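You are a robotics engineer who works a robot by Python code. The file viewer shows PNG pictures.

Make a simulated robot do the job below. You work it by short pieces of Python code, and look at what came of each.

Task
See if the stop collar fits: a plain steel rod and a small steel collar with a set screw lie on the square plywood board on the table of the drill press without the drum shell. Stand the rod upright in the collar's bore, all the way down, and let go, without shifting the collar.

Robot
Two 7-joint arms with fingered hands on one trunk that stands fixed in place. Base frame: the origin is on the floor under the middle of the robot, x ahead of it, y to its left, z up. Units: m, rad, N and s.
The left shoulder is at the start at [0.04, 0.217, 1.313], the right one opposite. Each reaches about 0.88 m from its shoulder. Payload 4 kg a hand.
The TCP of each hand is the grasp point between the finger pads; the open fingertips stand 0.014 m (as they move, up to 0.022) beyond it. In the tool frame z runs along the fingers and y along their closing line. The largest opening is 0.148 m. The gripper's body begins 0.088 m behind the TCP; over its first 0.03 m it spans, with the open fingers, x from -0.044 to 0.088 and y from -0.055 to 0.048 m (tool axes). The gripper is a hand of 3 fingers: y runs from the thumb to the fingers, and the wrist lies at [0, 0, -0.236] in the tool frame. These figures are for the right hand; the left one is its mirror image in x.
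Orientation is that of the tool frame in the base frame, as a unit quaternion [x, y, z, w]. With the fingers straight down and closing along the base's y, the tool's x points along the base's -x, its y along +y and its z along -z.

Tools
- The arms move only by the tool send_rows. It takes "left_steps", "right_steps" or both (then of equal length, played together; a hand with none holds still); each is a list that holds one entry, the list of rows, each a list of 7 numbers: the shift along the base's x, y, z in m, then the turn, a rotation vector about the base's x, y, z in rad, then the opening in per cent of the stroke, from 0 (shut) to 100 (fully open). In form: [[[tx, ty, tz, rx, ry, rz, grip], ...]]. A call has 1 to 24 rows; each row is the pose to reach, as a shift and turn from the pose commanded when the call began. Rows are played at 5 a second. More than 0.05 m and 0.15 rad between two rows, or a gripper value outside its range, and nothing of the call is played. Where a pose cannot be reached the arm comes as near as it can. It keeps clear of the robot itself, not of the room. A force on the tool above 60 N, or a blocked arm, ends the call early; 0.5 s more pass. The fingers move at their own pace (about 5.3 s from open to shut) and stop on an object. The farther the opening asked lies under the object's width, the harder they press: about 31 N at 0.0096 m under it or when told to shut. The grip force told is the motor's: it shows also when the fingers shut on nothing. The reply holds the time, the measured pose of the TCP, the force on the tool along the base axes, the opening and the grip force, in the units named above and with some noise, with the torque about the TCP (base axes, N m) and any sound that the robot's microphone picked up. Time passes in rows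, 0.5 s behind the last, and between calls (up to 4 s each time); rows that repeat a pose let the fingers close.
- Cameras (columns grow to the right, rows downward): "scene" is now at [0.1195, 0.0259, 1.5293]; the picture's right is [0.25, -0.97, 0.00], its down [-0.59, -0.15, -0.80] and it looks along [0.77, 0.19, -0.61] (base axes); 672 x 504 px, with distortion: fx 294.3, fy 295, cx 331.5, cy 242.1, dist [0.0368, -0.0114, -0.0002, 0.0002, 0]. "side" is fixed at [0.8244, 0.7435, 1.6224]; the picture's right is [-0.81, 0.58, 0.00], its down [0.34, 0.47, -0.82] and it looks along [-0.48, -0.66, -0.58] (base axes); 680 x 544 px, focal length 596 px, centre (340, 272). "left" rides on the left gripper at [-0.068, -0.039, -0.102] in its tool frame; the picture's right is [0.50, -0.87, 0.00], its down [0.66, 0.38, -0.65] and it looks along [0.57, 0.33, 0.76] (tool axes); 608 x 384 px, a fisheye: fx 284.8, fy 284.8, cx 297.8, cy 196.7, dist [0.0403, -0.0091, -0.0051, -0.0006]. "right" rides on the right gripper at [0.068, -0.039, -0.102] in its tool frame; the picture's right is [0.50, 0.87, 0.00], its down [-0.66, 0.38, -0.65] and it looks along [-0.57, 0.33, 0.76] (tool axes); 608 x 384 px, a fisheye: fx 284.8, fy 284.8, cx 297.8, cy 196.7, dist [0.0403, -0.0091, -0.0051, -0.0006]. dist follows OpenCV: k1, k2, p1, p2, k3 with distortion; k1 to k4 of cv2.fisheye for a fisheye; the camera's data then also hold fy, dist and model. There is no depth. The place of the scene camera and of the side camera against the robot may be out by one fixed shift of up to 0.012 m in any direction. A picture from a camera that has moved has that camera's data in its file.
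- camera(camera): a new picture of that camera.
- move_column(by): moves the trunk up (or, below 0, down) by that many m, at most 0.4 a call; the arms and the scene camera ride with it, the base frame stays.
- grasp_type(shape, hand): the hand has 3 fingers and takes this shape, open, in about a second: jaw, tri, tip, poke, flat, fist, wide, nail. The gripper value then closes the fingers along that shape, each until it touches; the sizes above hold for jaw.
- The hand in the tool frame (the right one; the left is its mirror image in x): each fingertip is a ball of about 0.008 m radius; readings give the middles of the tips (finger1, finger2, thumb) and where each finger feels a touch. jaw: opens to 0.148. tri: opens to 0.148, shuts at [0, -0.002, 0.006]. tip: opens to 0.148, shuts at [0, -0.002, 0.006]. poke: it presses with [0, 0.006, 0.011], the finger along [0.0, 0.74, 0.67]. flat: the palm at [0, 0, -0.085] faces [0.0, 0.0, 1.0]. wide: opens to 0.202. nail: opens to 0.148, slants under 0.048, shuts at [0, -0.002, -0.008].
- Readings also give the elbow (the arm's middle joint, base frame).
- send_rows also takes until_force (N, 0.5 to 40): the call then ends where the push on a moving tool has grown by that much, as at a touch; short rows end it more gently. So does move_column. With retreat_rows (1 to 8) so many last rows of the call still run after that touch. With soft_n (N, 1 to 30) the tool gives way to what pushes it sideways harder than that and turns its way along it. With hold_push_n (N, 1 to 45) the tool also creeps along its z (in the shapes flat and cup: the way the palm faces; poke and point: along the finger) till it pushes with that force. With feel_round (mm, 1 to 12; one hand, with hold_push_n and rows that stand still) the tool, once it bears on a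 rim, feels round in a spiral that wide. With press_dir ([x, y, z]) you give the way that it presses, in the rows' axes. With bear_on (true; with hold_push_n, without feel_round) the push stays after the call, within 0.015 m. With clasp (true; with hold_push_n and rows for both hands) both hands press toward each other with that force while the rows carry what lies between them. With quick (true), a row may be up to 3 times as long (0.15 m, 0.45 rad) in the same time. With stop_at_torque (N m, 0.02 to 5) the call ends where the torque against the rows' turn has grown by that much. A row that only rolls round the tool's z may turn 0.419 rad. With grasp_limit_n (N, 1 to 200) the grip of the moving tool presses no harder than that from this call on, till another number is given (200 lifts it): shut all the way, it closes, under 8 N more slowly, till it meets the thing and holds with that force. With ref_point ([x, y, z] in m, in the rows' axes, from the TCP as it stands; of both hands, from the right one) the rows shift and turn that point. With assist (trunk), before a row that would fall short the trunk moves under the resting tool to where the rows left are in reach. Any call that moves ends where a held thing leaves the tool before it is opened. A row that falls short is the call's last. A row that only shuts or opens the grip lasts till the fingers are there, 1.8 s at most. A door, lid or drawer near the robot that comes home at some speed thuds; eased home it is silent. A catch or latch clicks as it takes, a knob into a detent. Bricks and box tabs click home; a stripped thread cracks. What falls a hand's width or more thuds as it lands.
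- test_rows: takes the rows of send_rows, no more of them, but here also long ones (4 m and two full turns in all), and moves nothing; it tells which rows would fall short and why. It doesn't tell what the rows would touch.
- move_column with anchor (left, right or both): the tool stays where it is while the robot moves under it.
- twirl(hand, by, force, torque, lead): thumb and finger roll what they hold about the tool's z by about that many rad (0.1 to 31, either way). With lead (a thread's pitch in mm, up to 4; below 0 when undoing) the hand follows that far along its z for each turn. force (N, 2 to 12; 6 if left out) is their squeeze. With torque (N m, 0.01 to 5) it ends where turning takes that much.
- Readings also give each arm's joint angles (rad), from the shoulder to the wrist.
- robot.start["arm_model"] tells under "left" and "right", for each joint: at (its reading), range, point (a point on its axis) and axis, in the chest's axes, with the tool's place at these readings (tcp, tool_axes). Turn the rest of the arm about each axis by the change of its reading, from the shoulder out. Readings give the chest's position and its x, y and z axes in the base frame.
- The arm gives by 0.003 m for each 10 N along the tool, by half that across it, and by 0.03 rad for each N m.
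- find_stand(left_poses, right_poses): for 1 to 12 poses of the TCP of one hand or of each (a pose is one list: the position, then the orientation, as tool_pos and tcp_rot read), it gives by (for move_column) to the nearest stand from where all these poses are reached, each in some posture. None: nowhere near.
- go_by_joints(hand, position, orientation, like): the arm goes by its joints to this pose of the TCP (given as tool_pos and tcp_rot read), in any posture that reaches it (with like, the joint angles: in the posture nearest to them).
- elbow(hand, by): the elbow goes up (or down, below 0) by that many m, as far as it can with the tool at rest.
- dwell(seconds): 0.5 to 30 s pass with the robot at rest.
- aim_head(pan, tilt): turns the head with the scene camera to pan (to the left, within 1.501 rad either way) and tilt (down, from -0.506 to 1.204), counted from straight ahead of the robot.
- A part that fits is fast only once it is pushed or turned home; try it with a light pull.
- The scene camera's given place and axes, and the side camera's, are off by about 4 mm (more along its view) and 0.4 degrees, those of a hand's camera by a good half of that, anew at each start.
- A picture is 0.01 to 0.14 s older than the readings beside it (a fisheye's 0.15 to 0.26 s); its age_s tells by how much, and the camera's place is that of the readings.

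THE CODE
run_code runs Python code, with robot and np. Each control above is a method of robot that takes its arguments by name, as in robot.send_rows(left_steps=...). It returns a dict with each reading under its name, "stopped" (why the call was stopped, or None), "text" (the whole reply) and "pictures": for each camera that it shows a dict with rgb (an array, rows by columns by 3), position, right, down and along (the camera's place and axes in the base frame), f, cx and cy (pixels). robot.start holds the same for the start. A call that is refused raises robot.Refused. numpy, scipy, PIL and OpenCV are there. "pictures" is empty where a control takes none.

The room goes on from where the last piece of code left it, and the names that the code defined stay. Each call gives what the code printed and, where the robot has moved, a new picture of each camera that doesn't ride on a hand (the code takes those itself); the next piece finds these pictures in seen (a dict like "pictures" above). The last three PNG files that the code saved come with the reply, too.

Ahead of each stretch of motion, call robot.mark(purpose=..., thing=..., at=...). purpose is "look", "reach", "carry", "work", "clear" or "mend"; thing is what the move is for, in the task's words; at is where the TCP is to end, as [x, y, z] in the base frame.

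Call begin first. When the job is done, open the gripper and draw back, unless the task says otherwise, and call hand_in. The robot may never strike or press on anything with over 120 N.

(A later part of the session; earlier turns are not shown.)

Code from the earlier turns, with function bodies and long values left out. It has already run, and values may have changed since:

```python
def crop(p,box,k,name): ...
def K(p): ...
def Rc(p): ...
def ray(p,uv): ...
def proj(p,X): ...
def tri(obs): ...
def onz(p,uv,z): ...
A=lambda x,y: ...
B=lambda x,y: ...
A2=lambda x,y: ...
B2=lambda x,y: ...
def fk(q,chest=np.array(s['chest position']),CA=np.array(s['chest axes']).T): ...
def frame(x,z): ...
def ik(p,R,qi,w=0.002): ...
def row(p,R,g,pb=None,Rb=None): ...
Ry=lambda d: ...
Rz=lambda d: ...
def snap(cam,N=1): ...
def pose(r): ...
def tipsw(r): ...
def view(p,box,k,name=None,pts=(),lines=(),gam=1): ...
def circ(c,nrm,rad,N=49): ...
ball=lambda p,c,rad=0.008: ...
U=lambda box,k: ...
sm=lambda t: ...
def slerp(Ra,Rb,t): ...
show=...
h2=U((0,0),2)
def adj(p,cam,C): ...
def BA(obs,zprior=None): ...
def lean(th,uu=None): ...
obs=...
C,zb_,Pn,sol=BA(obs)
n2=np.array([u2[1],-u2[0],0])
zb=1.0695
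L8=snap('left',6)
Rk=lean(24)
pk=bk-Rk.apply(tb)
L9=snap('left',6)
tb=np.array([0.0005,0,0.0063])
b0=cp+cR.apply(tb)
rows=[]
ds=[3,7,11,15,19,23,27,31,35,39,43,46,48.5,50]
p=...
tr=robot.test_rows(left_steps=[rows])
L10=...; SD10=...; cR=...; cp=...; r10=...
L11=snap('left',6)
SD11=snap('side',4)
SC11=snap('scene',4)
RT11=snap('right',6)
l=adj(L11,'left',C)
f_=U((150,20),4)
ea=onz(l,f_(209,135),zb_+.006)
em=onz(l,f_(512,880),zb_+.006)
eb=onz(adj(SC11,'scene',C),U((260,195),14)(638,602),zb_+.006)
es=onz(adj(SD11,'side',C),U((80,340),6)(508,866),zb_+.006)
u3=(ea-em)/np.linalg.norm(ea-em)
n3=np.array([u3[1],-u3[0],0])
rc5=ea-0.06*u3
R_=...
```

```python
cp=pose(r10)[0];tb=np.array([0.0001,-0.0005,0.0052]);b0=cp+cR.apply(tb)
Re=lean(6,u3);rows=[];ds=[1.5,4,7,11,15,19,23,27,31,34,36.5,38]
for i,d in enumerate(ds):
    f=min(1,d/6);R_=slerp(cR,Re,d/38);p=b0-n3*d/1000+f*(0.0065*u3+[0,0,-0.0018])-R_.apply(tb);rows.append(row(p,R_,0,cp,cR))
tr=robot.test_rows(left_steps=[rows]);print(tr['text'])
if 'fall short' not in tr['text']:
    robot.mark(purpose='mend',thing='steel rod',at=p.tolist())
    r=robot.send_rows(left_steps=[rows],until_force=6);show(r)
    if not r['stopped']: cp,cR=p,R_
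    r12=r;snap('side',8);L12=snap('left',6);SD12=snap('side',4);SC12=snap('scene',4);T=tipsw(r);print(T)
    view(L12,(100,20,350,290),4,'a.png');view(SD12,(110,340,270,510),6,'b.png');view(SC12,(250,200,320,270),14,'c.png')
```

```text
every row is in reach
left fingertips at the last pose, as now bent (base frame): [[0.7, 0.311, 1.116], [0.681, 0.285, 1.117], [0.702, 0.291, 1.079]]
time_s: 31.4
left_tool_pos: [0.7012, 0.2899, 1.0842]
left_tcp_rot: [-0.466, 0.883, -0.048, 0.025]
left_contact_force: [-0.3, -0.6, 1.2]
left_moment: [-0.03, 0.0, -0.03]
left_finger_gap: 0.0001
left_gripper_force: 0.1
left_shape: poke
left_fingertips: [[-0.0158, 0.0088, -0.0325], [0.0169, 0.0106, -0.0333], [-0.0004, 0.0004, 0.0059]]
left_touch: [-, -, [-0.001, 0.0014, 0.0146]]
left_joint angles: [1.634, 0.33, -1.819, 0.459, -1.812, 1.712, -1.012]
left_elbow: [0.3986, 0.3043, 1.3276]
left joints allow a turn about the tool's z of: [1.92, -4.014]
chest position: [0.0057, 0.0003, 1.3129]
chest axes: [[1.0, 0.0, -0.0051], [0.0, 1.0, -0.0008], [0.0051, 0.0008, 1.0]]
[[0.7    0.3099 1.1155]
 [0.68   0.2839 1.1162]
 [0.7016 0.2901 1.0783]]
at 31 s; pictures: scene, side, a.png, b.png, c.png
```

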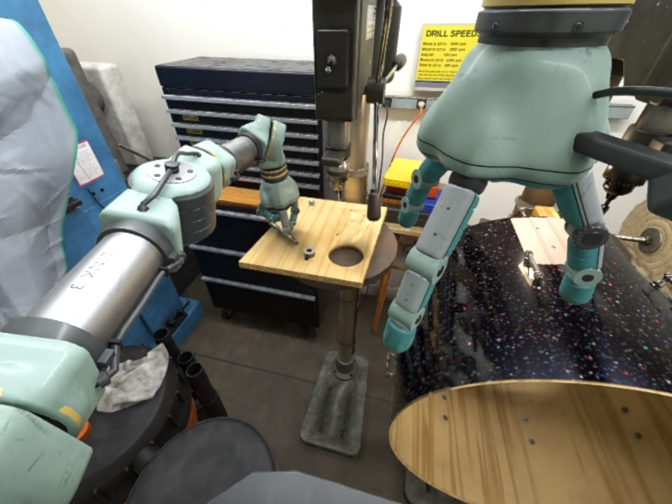

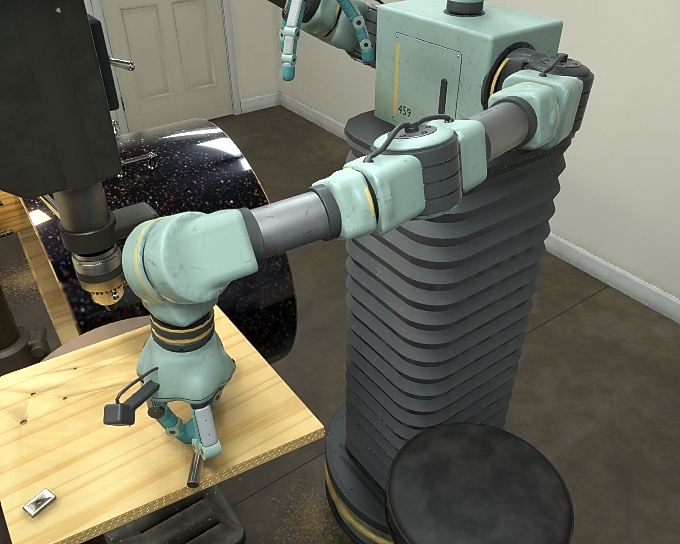

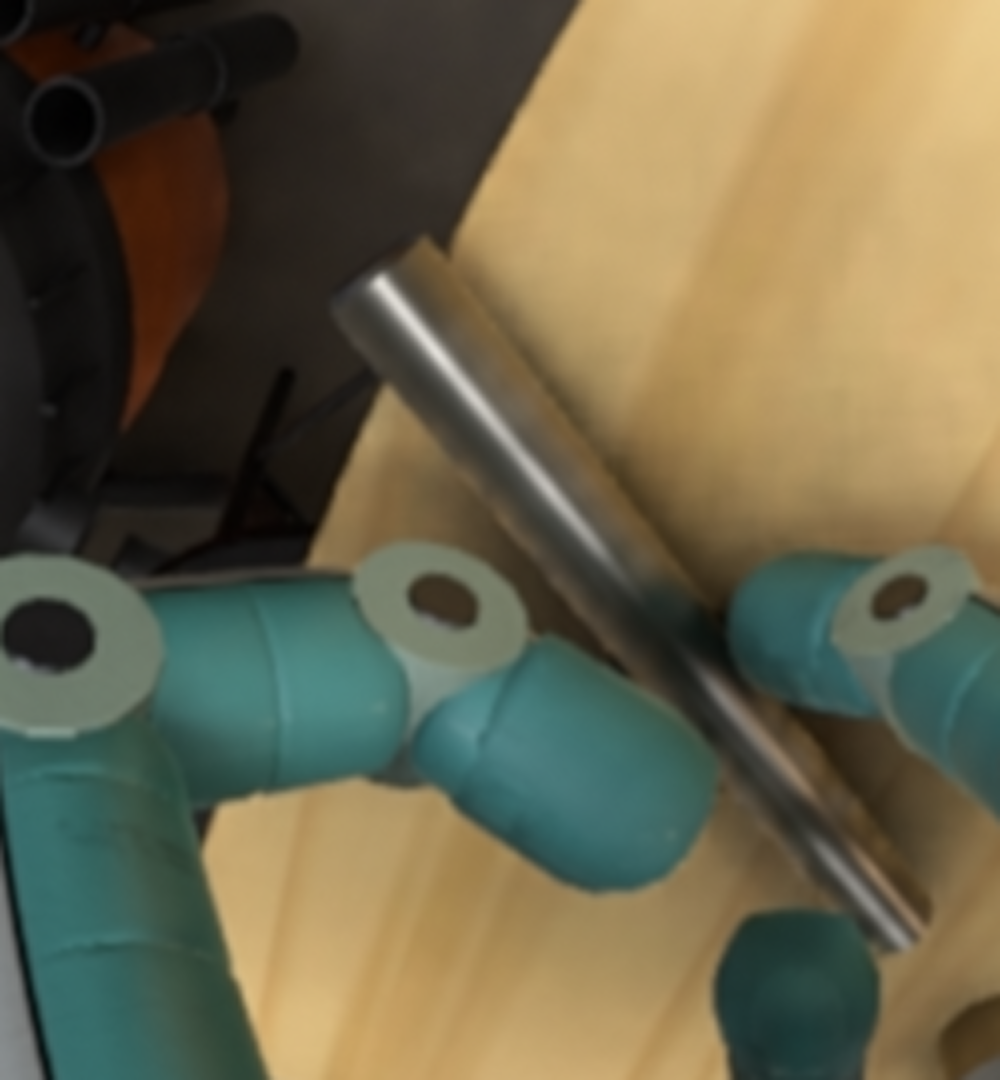

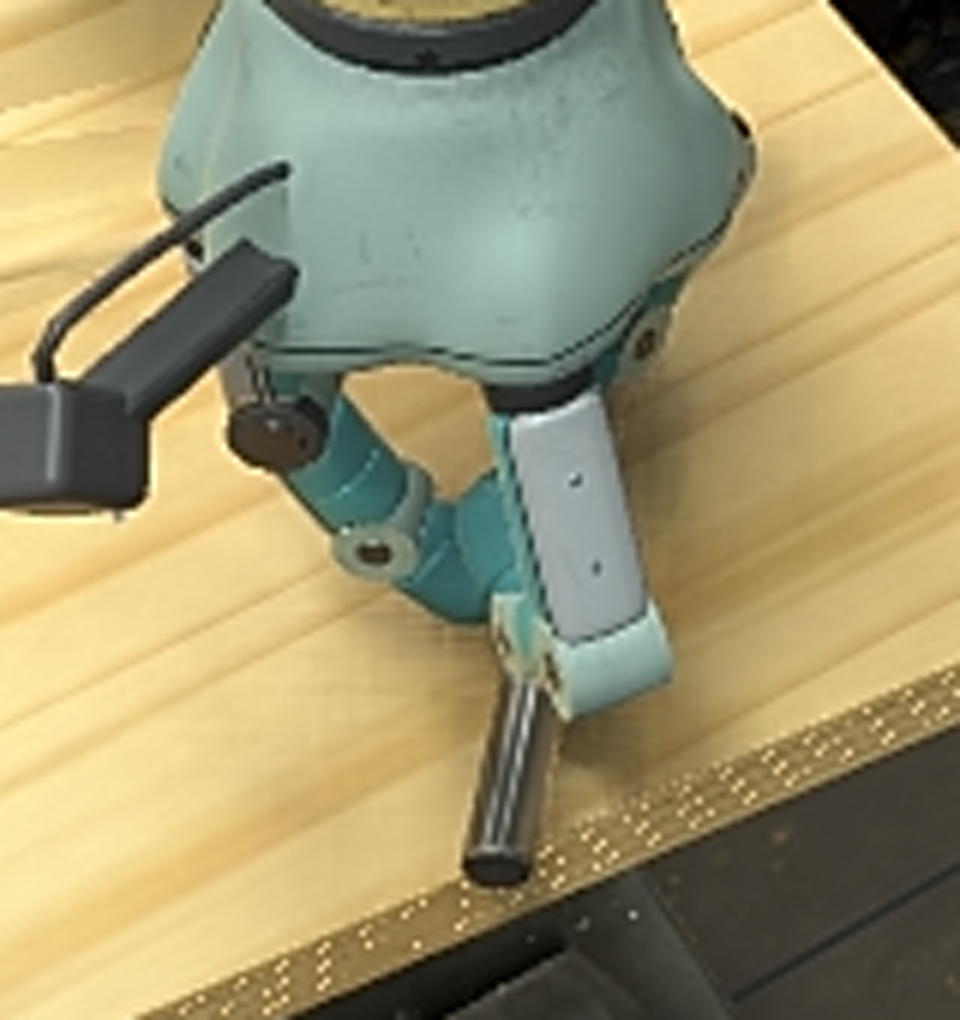

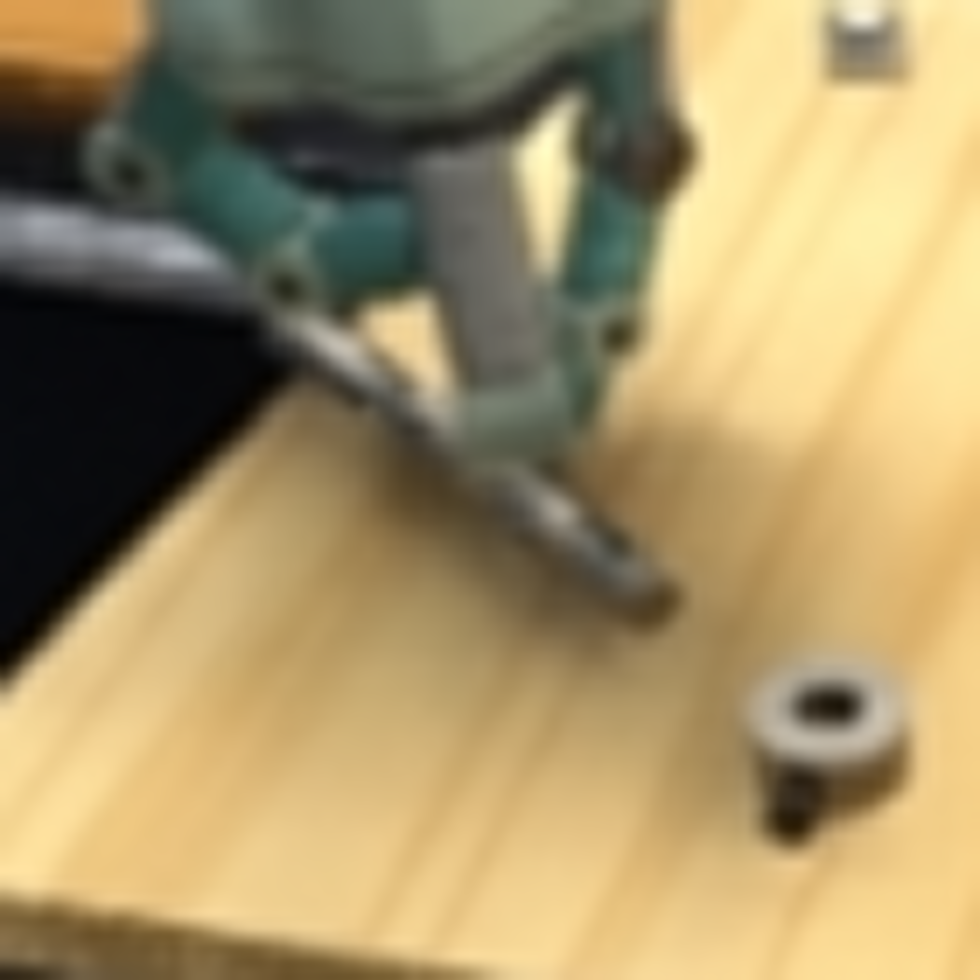

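```python
obs2=obs+[('col','left',L8,h2(465,648)),('h2','left',L8,h2(849,387)),('h4','left',L8,h2(923,367)),('h5','left',L8,h2(917,279)),('h3','left',L8,h2(856,471)),('FL','left',L8,h2(74,584)),
('h1','left',L9,h2(657,580)),('h4','left',L9,h2(903,409)),('h5','left',L9,h2(895,319)),
('col','left',L10,h2(535,638)),('h2','left',L10,h2(960,369)),('h4','left',L10,h2(1028,352)),('h5','left',L10,h2(1035,258)),('h3','left',L10,h2(952,461)),('FL','left',L10,h2(90,553))]
f_=U((100,20),4)
for zp in (None,1.0695):
    C2,zb2,Pn2,sol=BA(obs2,zp);print(C2['left'],zb2,Pn2['col'],np.sum(sol.fun**2),len(sol.fun))
    l=adj(L12,'left',C2);ea=onz(l,f_(380,272),zb2+.006);eb=onz(l,f_(900,927),zb2+.006)
    u4=(ea-eb)/np.linalg.norm(ea-eb);n4=np.array([u4[1],-u4[0],0]);rc6=(ea+eb)/2;print(ea,eb,np.linalg.norm(ea-eb),u4,rc6,(tipsw(r12)[2]-rc6)@np.c_[u4,n4])
    print(onz(adj(SD12,'side',C2),U((110,340),6)(496,863),zb2+.006),onz(adj(SC12,'scene',C2),U((250,200),14)(648,600),zb2+.006))
for th in (0,1,2):
    R_=lean(th,u4);p_=rc6-R_.apply([0,-0.0047,0.008])
    print(th,p_,robot.test_rows(left_steps=[[row(p_+[0,0,.027],R_,0,cp,cR),row(p_-[0,0,.016],R_,0,cp,cR)]])['text'][:60],np.linalg.norm(p_-R_.apply([0,0,.236])-[0.042,0.2153,1.3135]))
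```

```text
[-0.     -0.0013 -0.0024 -0.0012  0.0027  0.0002] 1.0668879167067706 [0.6283 0.208  1.0803] 81.242053844626 130
[0.7238 0.3478 1.0729] [0.654  0.2473 1.0729] 0.12234599325455067 [0.5705 0.8213 0.    ] [0.6889 0.2975 1.0729] [0.0011 0.0147]
[0.7232 0.3467 1.0729] [0.6575 0.2511 1.0729]
[ 0.0005 -0.     -0.0031 -0.0007  0.0022 -0.    ] 1.0686383374414077 [0.6283 0.2079 1.0819] 85.82961614980883 131
[0.7237 0.3472 1.0746] [0.6541 0.2471 1.0746] 0.12189488772090341 [0.5703 0.8214 0.    ] [0.6889 0.2972 1.0746] [0.0014 0.0145]
[0.7229 0.3466 1.0746] [0.6572 0.2508 1.0746]
0 [0.685  0.2999 1.0826] every row is in reach
left fingertips at the last pose, as n 0.6486016534328128
1 [0.6849 0.2999 1.0826] every row is in reach
left fingertips at the last pose, as n 0.6454561585524223
2 [0.6848 0.3    1.0825] every row is in reach
left fingertips at the last pose, as n 0.6423249448848595
at 31 s; pictures: scene, side
```

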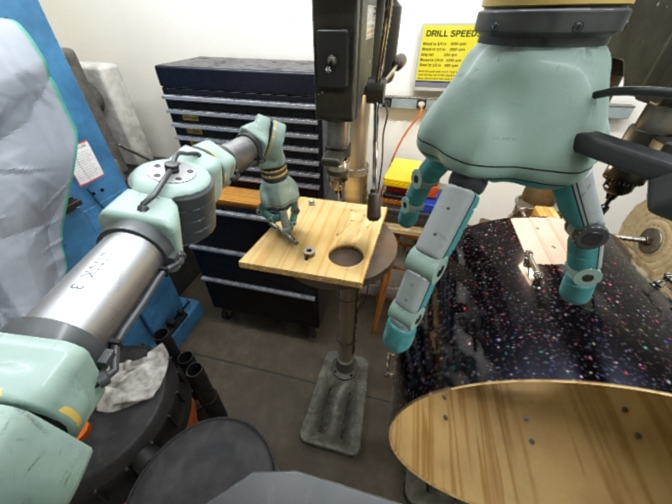

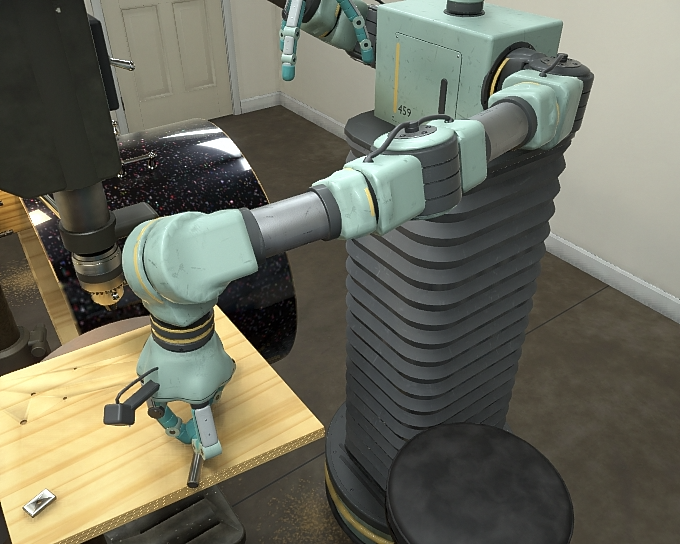

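```python
C=C2;zc=zb2;zb=1.0697
rc6=np.array([0.6897,0.2985,zb+.006]);Rg=lean(0.5,u4);pg=rc6+0.002*u4-Rg.apply([0,-0.0047,0.008]);ppre=np.array([pg[0],pg[1],1.109])
rows=[]
for f,g in [(-0.08,0.12),(-0.08,0.38),(0.05,0.68),(0.45,0.9),(0.85,1),(1,1)]:
    p=cp+(ppre-cp)*f;p[2]=cp[2]+(ppre[2]-cp[2])*g;rows.append(row(p,slerp(cR,Rg,max(f,0)),0,cp,cR))
tr=robot.test_rows(left_steps=[rows]);print(tr['text'])
if 'fall short' not in tr['text']:
    robot.mark(purpose='reach',thing='steel rod',at=pg.tolist())
    r=robot.send_rows(left_steps=[rows]);print(r['stopped'])
    if not r['stopped']:
        cp,cR=ppre.copy(),Rg
        r=robot.grasp_type(shape='nail',hand='left')
    show(r);r13=r;L13=snap('left',6)
    view(L13,(0,0,608,384),2,'a.png')
```

```text
every row is in reach
left fingertips at the last pose, as now bent (base frame): [[0.688, 0.32, 1.141], [0.669, 0.294, 1.142], [0.687, 0.302, 1.103]]
None
time_s: 34.7
left_tool_pos: [0.6879, 0.3018, 1.1083]
left_tcp_rot: [-0.464, 0.886, -0.007, 0.0]
left_contact_force: [0.0, -0.9, -0.1]
left_moment: [0.01, -0.02, 0.0]
left_finger_gap: 0.1451
left_gripper_force: 0.1
left_shape: nail
left_fingertips: [[-0.0675, 0.0394, 0.007], [0.0674, 0.0389, 0.0068], [0.0003, -0.0804, 0.0065]]
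left_joint angles: [1.665, 0.244, -1.908, 0.267, -1.845, 1.902, -1.211]
left_elbow: [0.401, 0.2761, 1.3393]
chest position: [0.0058, 0.0001, 1.3129]
chest axes: [[1.0, 0.0, -0.0051], [0.0, 1.0, -0.0006], [0.0051, 0.0006, 1.0]]
at 35 s; pictures: scene, side, a.png
```

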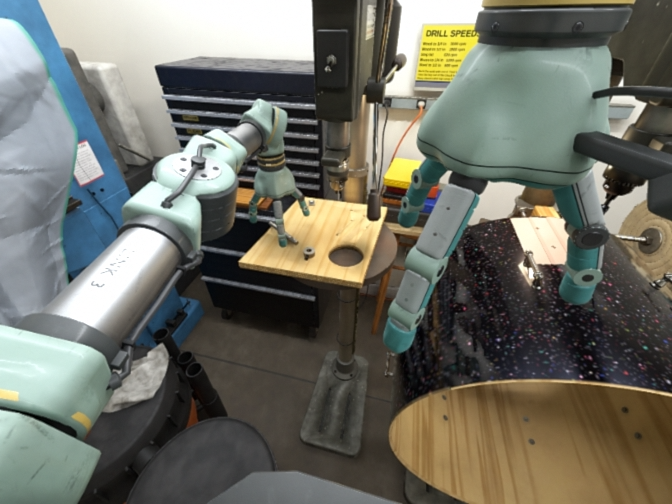

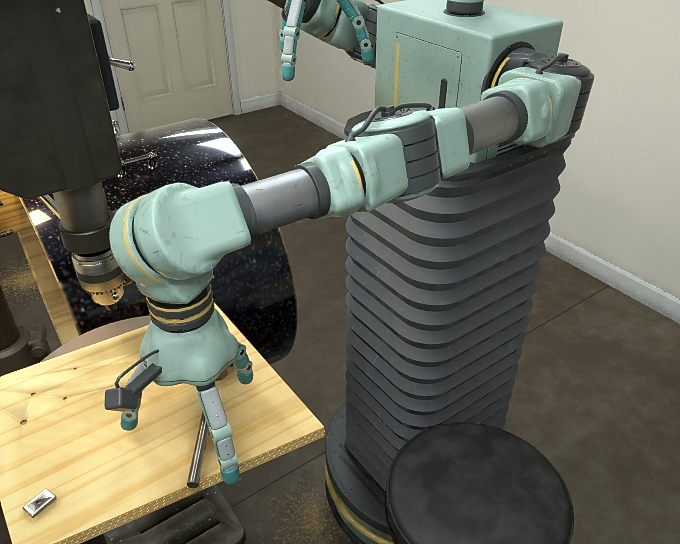

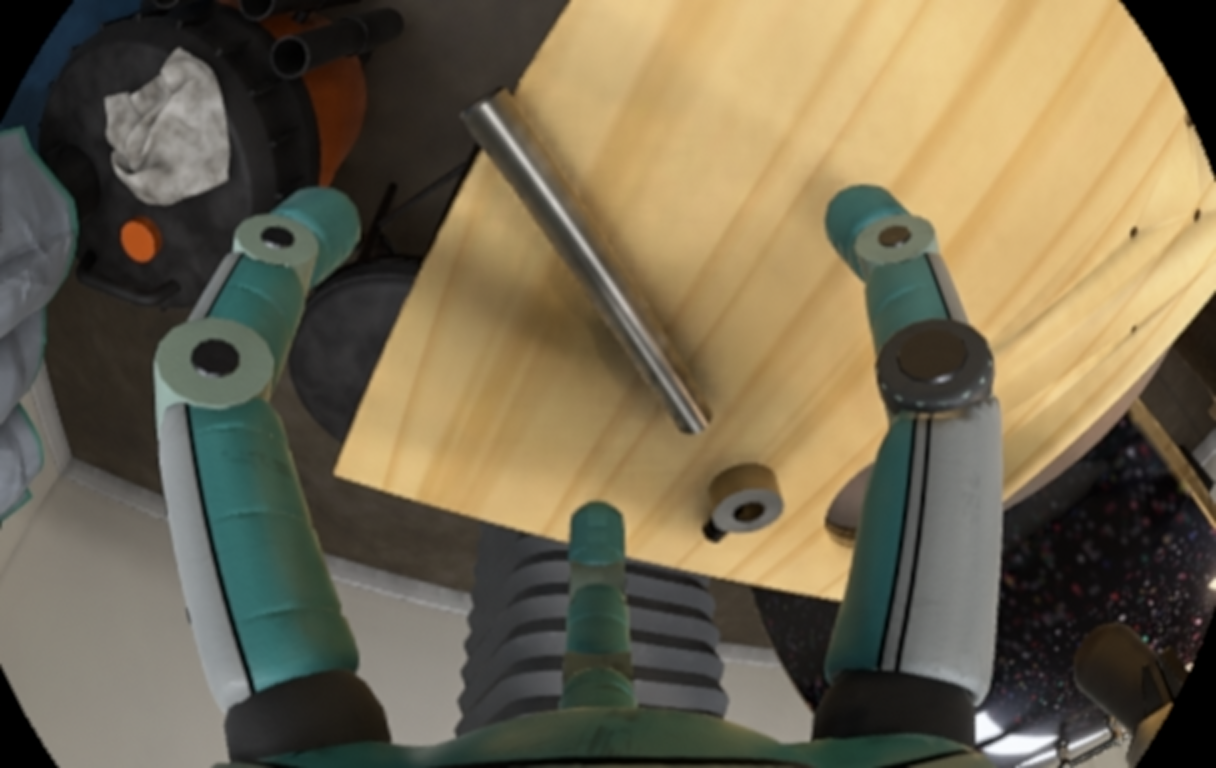

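```python
N=19;rows=[[0,0,-0.010*(i/N)**3,0,0,0,98-73*i/N] for i in range(1,N+1)]
r=robot.send_rows(left_steps=[rows],grasp_limit_n=10);cp=cp-[0,0,0.010]
show(r);r14=r;L14=snap('left',6);SD14=snap('side',4)
view(L14,(150,20,450,290),4,'a.png');view(SD14,(110,340,270,510),6,'b.png')
print((tipsw(r)-rc6)@np.c_[u4,n4,[0,0,1]])
```

```text
time_s: 42.9
left_tool_pos: [0.6854, 0.3013, 1.0988]
left_tcp_rot: [-0.464, 0.886, -0.007, 0.0]
left_contact_force: [-0.5, -0.7, 0.7]
left_moment: [0.05, -0.06, 0.0]
left_finger_gap: 0.0386
left_gripper_force: 0.0
left_shape: nail
left_fingertips: [[-0.0227, 0.0142, -0.0076], [0.0229, 0.0148, -0.0078], [0.0008, -0.028, -0.008]]
left_joint angles: [1.66, 0.286, -1.892, 0.363, -1.845, 1.861, -1.14]
left_elbow: [0.396, 0.2928, 1.3363]
left joints allow a turn about the tool's z of: [1.92, -4.363]
chest position: [0.0058, 0.0001, 1.3129]
chest axes: [[1.0, 0.0, -0.0051], [0.0, 1.0, -0.0006], [0.0051, 0.0006, 1.0]]
[[ 0.0226 -0.0194  0.0304]
 [-0.023  -0.02    0.0309]
 [-0.0009  0.0228  0.0315]]
at 43 s; pictures: scene, side, a.png, b.png
```

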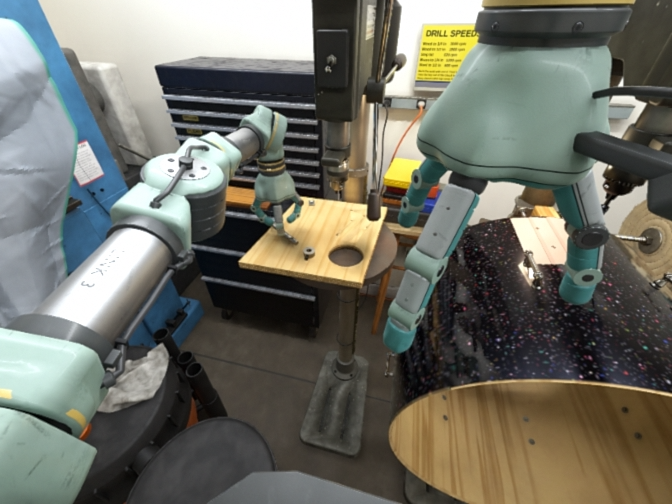

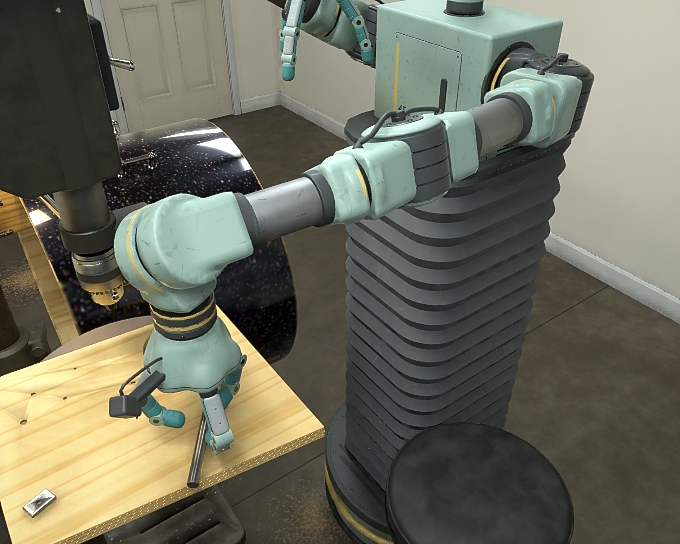

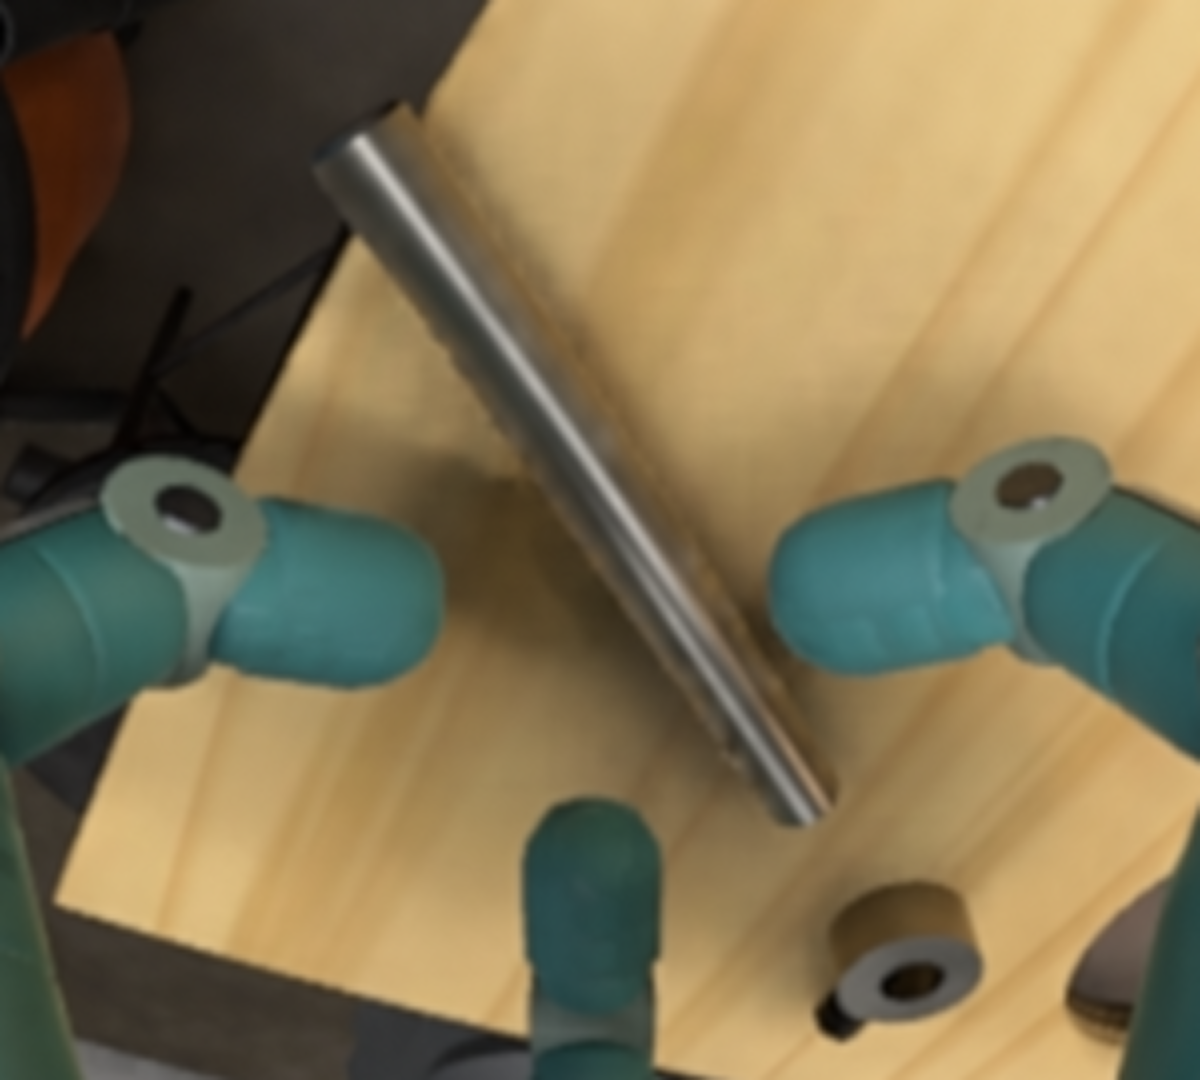

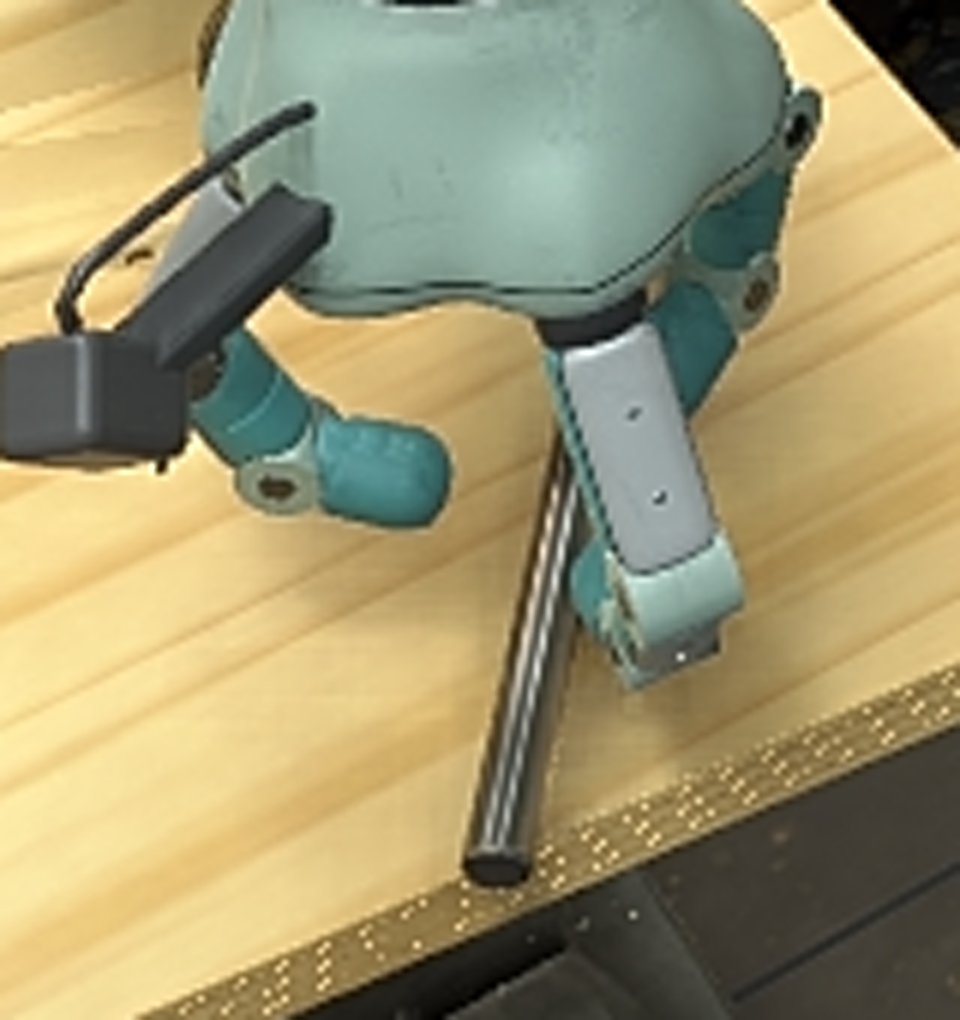

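```python
l=adj(L14,'left',C);f_=U((150,20),4);ea=onz(l,f_(362,136),zc+.006);eb=onz(l,f_(802,806),zc+.006);print(ea,eb,(ea+eb)/2,(ea-eb)/np.linalg.norm(ea-eb))
d=np.array([0.99,0.14,0]);Rg=frame(-u4,d*np.sin(np.radians(1.8))+np.array([0,0,-1]))
rows=[]
for dz,f in [(0.002,.25),(0.005,.55),(0.009,.8),(0.013,1),(0.018,1),(0.022,1),(0.025,1),(0.0265,1),(0.028,1),(0.0295,1),(0.031,1),(0.0325,1)]:
    rows.append(row(cp+0.0112*f*u4-[0,0,dz],slerp(cR,Rg,f),25,cp,cR))
tr=robot.test_rows(left_steps=[rows]);print(tr['text'])
if 'fall short' not in tr['text']:
    robot.mark(purpose='reach',thing='steel rod',at=(cp+0.0112*u4-[0,0,0.028]).tolist())
    r=robot.send_rows(left_steps=[rows],until_force=3);show(r);r15=r;cR=Rg
    L15=snap('left',6);SD15=snap('side',4)
    view(L15,(150,20,450,290),4,'a.png');view(SD15,(110,360,270,520),6,'b.png')
    print((tipsw(r)-rc6)@np.c_[u4,n4,[0,0,1]])
```

```text
[0.7241 0.3463 1.0746] [0.6545 0.2477 1.0746] [0.6893 0.297  1.0746] [0.5766 0.817  0.    ]
every row is in reach
left fingertips at the last pose, as now bent (base frame): [[0.695, 0.338, 1.074], [0.668, 0.3, 1.073], [0.716, 0.295, 1.075]]
time_s: 45.8
left_tool_pos: [0.6934, 0.3109, 1.0702]
left_tcp_rot: [-0.463, 0.886, -0.005, 0.013]
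left_contact_force: [0.3, -0.4, 0.3]
left_moment: [0.0, -0.01, 0.0]
left_finger_gap: 0.0375
left_gripper_force: 0.0
left_shape: nail
left_fingertips: [[-0.0234, 0.0137, -0.0093], [0.0229, 0.0129, -0.0079], [-0.0001, -0.027, -0.0072]]
left_touch: [-, [0.017, 0.0142, 0.0002], -]
left_joint angles: [1.59, 0.227, -1.88, 0.202, -1.834, 1.805, -1.208]
left_elbow: [0.401, 0.2694, 1.312]
left joints allow a turn about the tool's z of: [1.745, -4.189]
chest position: [0.0072, 0.0003, 1.314]
chest axes: [[1.0, 0.0, -0.0053], [0.0, 1.0, -0.0007], [0.0053, 0.0007, 1.0]]
stopped in row 12 (left hand): the force on the tool changed by as much as was asked; the commanded pose now lies on the row's line, as far along as the tool got
[[ 0.0355 -0.0179  0.0039]
 [-0.0107 -0.0171  0.0017]
 [ 0.0122  0.0228  0.0023]]
at 46 s; pictures: scene, side, a.png, b.png
```

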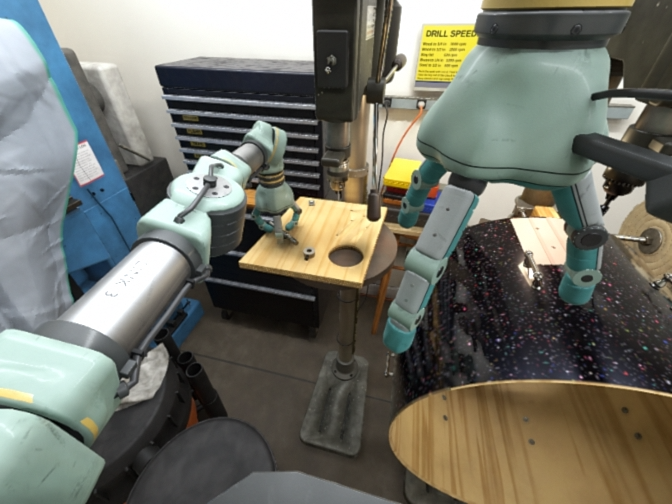

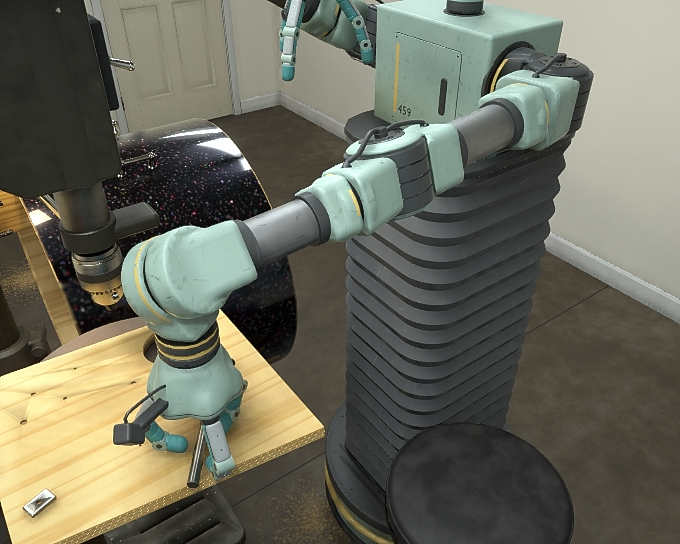

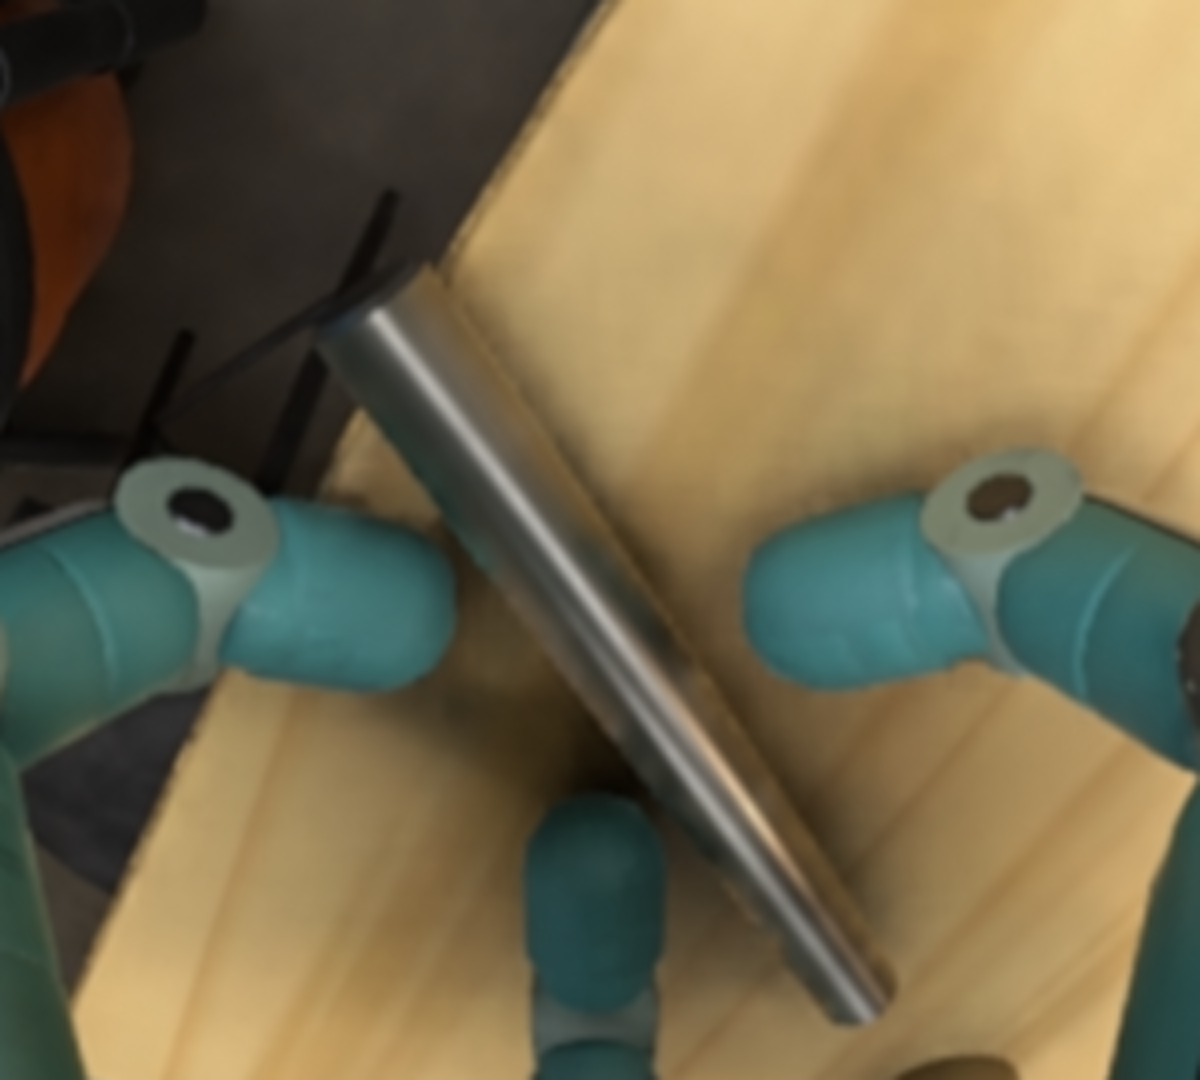

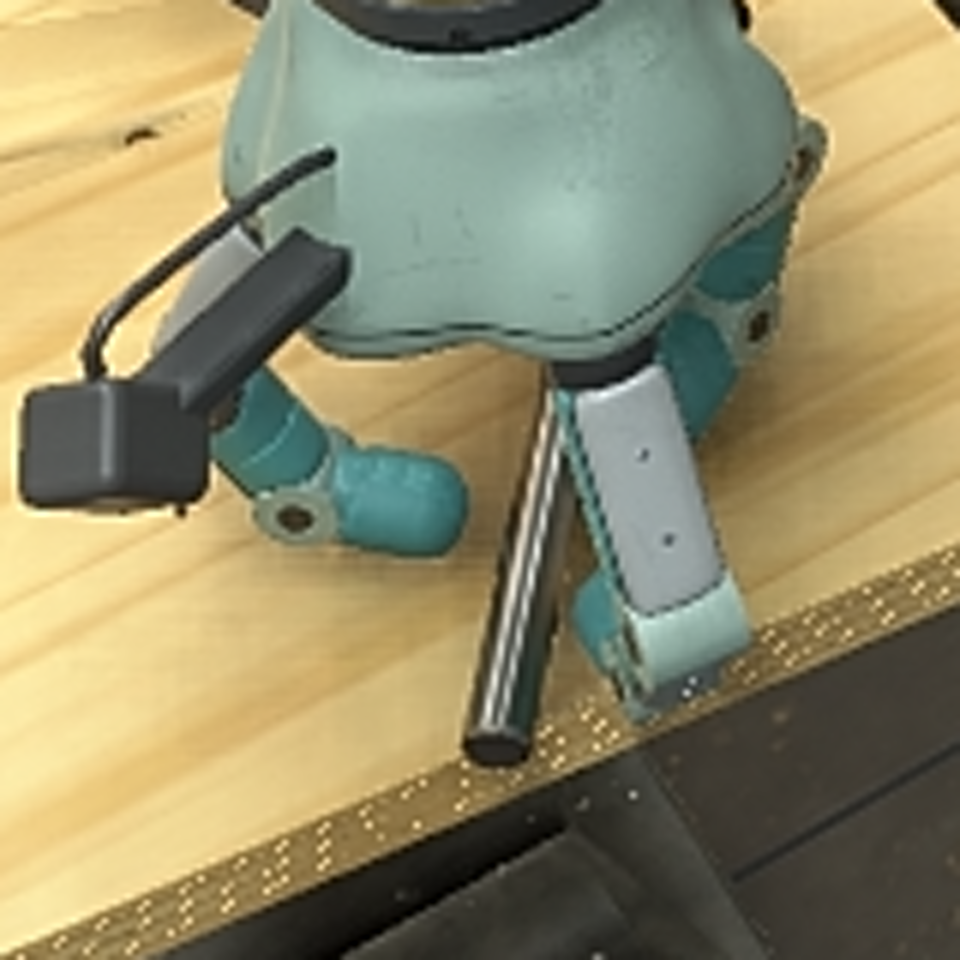

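```python
robot.mark(purpose='reach',thing='steel rod',at=[0.6934,0.3109,1.0695])
rows=[[0,0,0,0,0,0,25]]*2+[[0,0,0,0,0,0,0]]*4
r=robot.send_rows(left_steps=[rows],hold_push_n=3.5,grasp_limit_n=10);show(r);r16=r
L16=snap('left',6);SD16=snap('side',4)
view(L16,(150,20,450,290),4,'a.png');view(SD16,(110,360,270,520),6,'b.png')
print((tipsw(r)-rc6)@np.c_[u4,n4,[0,0,1]])
```

```text
time_s: 49.1
left_tool_pos: [0.694, 0.311, 1.0683]
left_tcp_rot: [-0.463, 0.886, -0.008, 0.016]
left_contact_force: [0.0, 0.6, 4.1]
left_mean force: [-0.09, -0.06, 2.7]
left_moment: [-0.04, -0.01, 0.0]
left_finger_gap: 0.0133
left_gripper_force: 10.3
left_shape: nail
left_fingertips: [[-0.0068, 0.006, -0.0107], [0.0071, 0.0054, -0.0108], [-0.0003, -0.017, -0.0089]]
left_touch: [[-0.0053, 0.0026, -0.0079], [0.0052, 0.0023, -0.0088], [0.0008, -0.0121, -0.0078]]
left_joint angles: [1.585, 0.225, -1.876, 0.19, -1.833, 1.796, -1.21]
left_elbow: [0.403, 0.2679, 1.3121]
left joints allow a turn about the tool's z of: [1.745, -4.189]
chest position: [0.0067, 0.0014, 1.3138]
chest axes: [[1.0, 0.0, -0.0047], [0.0, 1.0, -0.0005], [0.0047, 0.0005, 1.0]]
[[ 0.0193 -0.0099  0.0033]
 [ 0.0054 -0.0093  0.0031]
 [ 0.0128  0.0131  0.002 ]]
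at 49 s; pictures: scene, side, a.png, b.png
```

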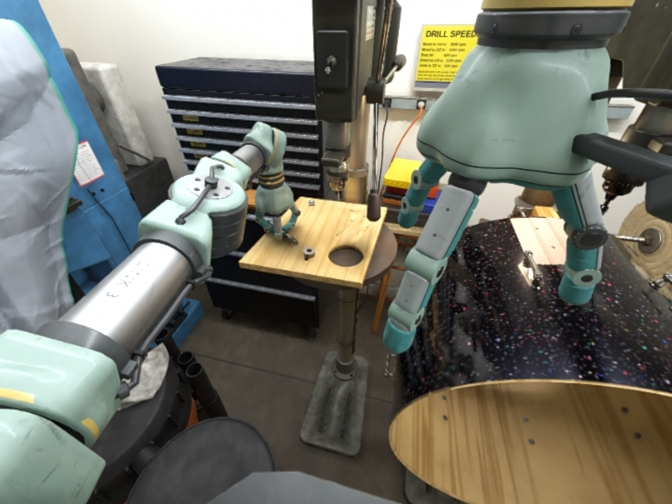

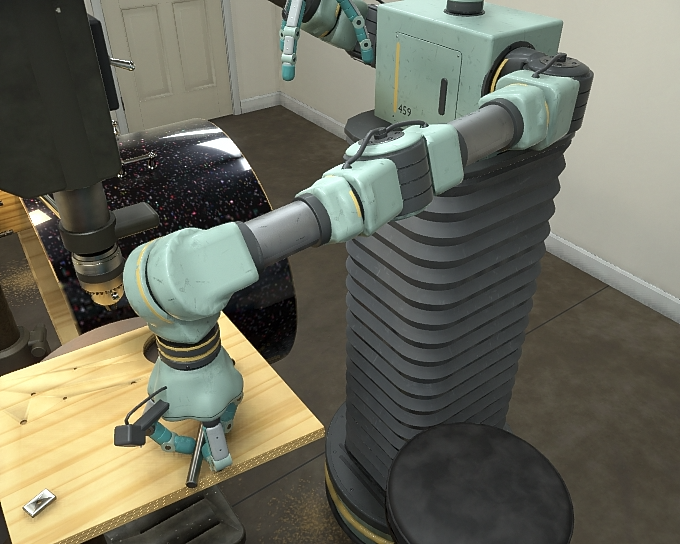

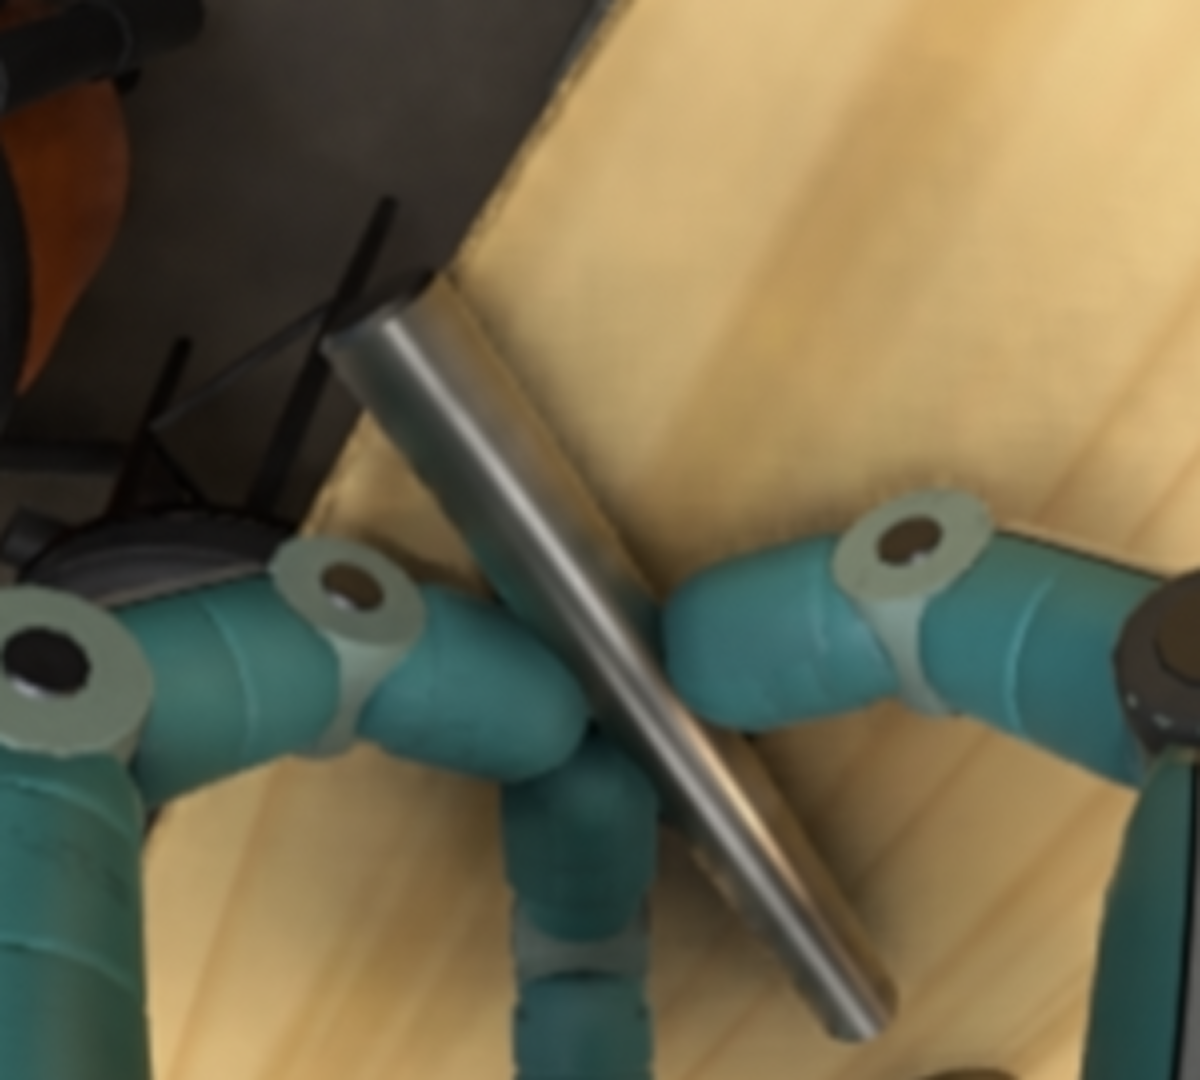

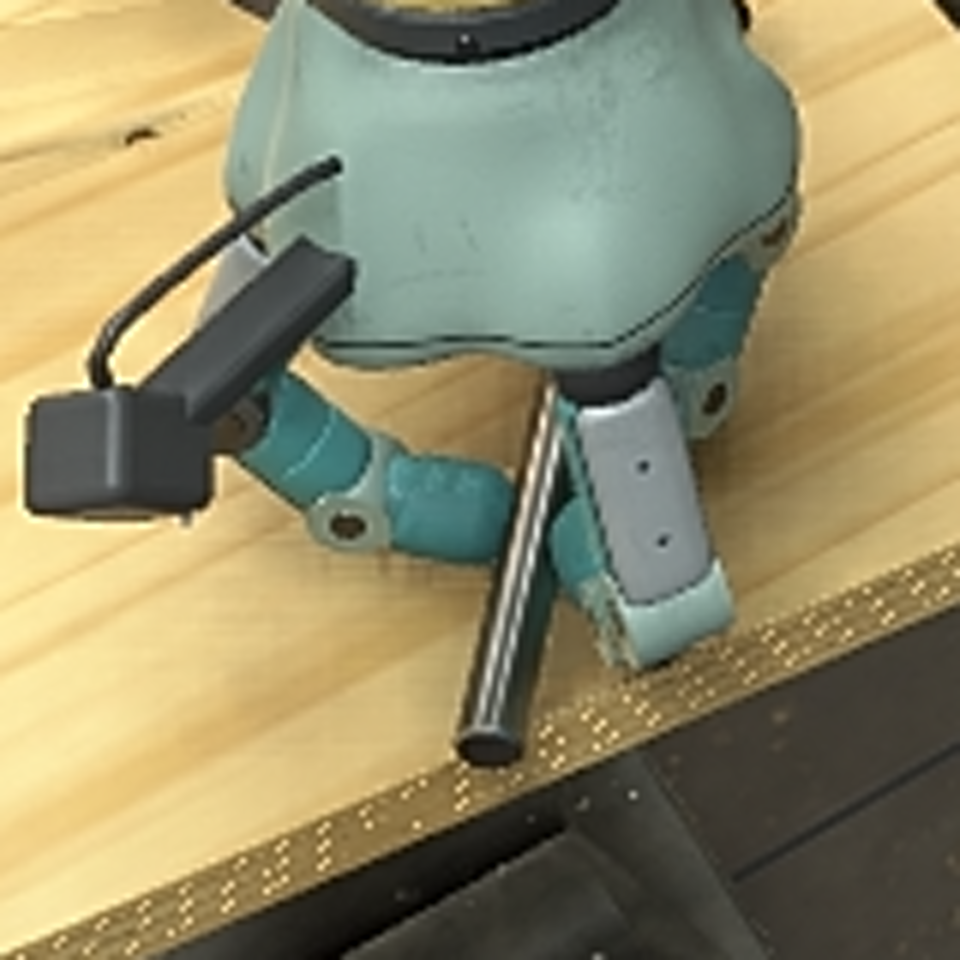

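```python
robot.mark(purpose='carry',thing='steel rod',at=[0.637,0.207,1.142])
rows=[[-0.0003,0,0.002,0,0,0,0],[-0.001,0,0.006,0,0,0,0],[-0.002,-0.001,0.012,0,0,0,0],[-0.004,-0.002,0.018,0,0,0,0],[-0.006,-0.003,0.022,0,0,0,0]]
r=robot.send_rows(left_steps=[rows]);show(r);r17=r
L17a=snap('left',2);SD17=snap('side',6);SC17=snap('scene',4);L17=snap('left',6)
print(np.abs(L17['f32']-L17a['f32'])[80:280,230:380].mean())
view(L17,(150,20,450,290),4,'a.png');view(SD17,(110,360,270,520),6,'b.png')
```

```text
time_s: 51.4
left_tool_pos: [0.6865, 0.3093, 1.0885]
left_tcp_rot: [-0.463, 0.886, -0.007, 0.014]
left_contact_force: [0.2, 0.3, -2.1]
left_moment: [-0.01, -0.01, 0.02]
left_finger_gap: 0.013
left_gripper_force: 10.5
left_shape: nail
left_fingertips: [[-0.0066, 0.0058, -0.01], [0.0064, 0.0073, -0.011], [-0.0003, -0.017, -0.0089]]
left_touch: [[-0.0031, 0.0012, -0.0081], [0.0035, 0.002, -0.0072], [-0.0001, -0.0119, -0.009]]
left_joint angles: [1.66, 0.346, -1.876, 0.49, -1.85, 1.784, -1.037]
left_elbow: [0.3914, 0.3101, 1.3353]
left joints allow a turn about the tool's z of: [1.92, -4.014]
chest position: [0.0072, 0.0001, 1.3136]
chest axes: [[1.0, 0.0, -0.0052], [0.0, 1.0, -0.0008], [0.0052, 0.0008, 1.0]]
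3.2622833333333325
at 51 s; pictures: scene, side, a.png, b.png
```

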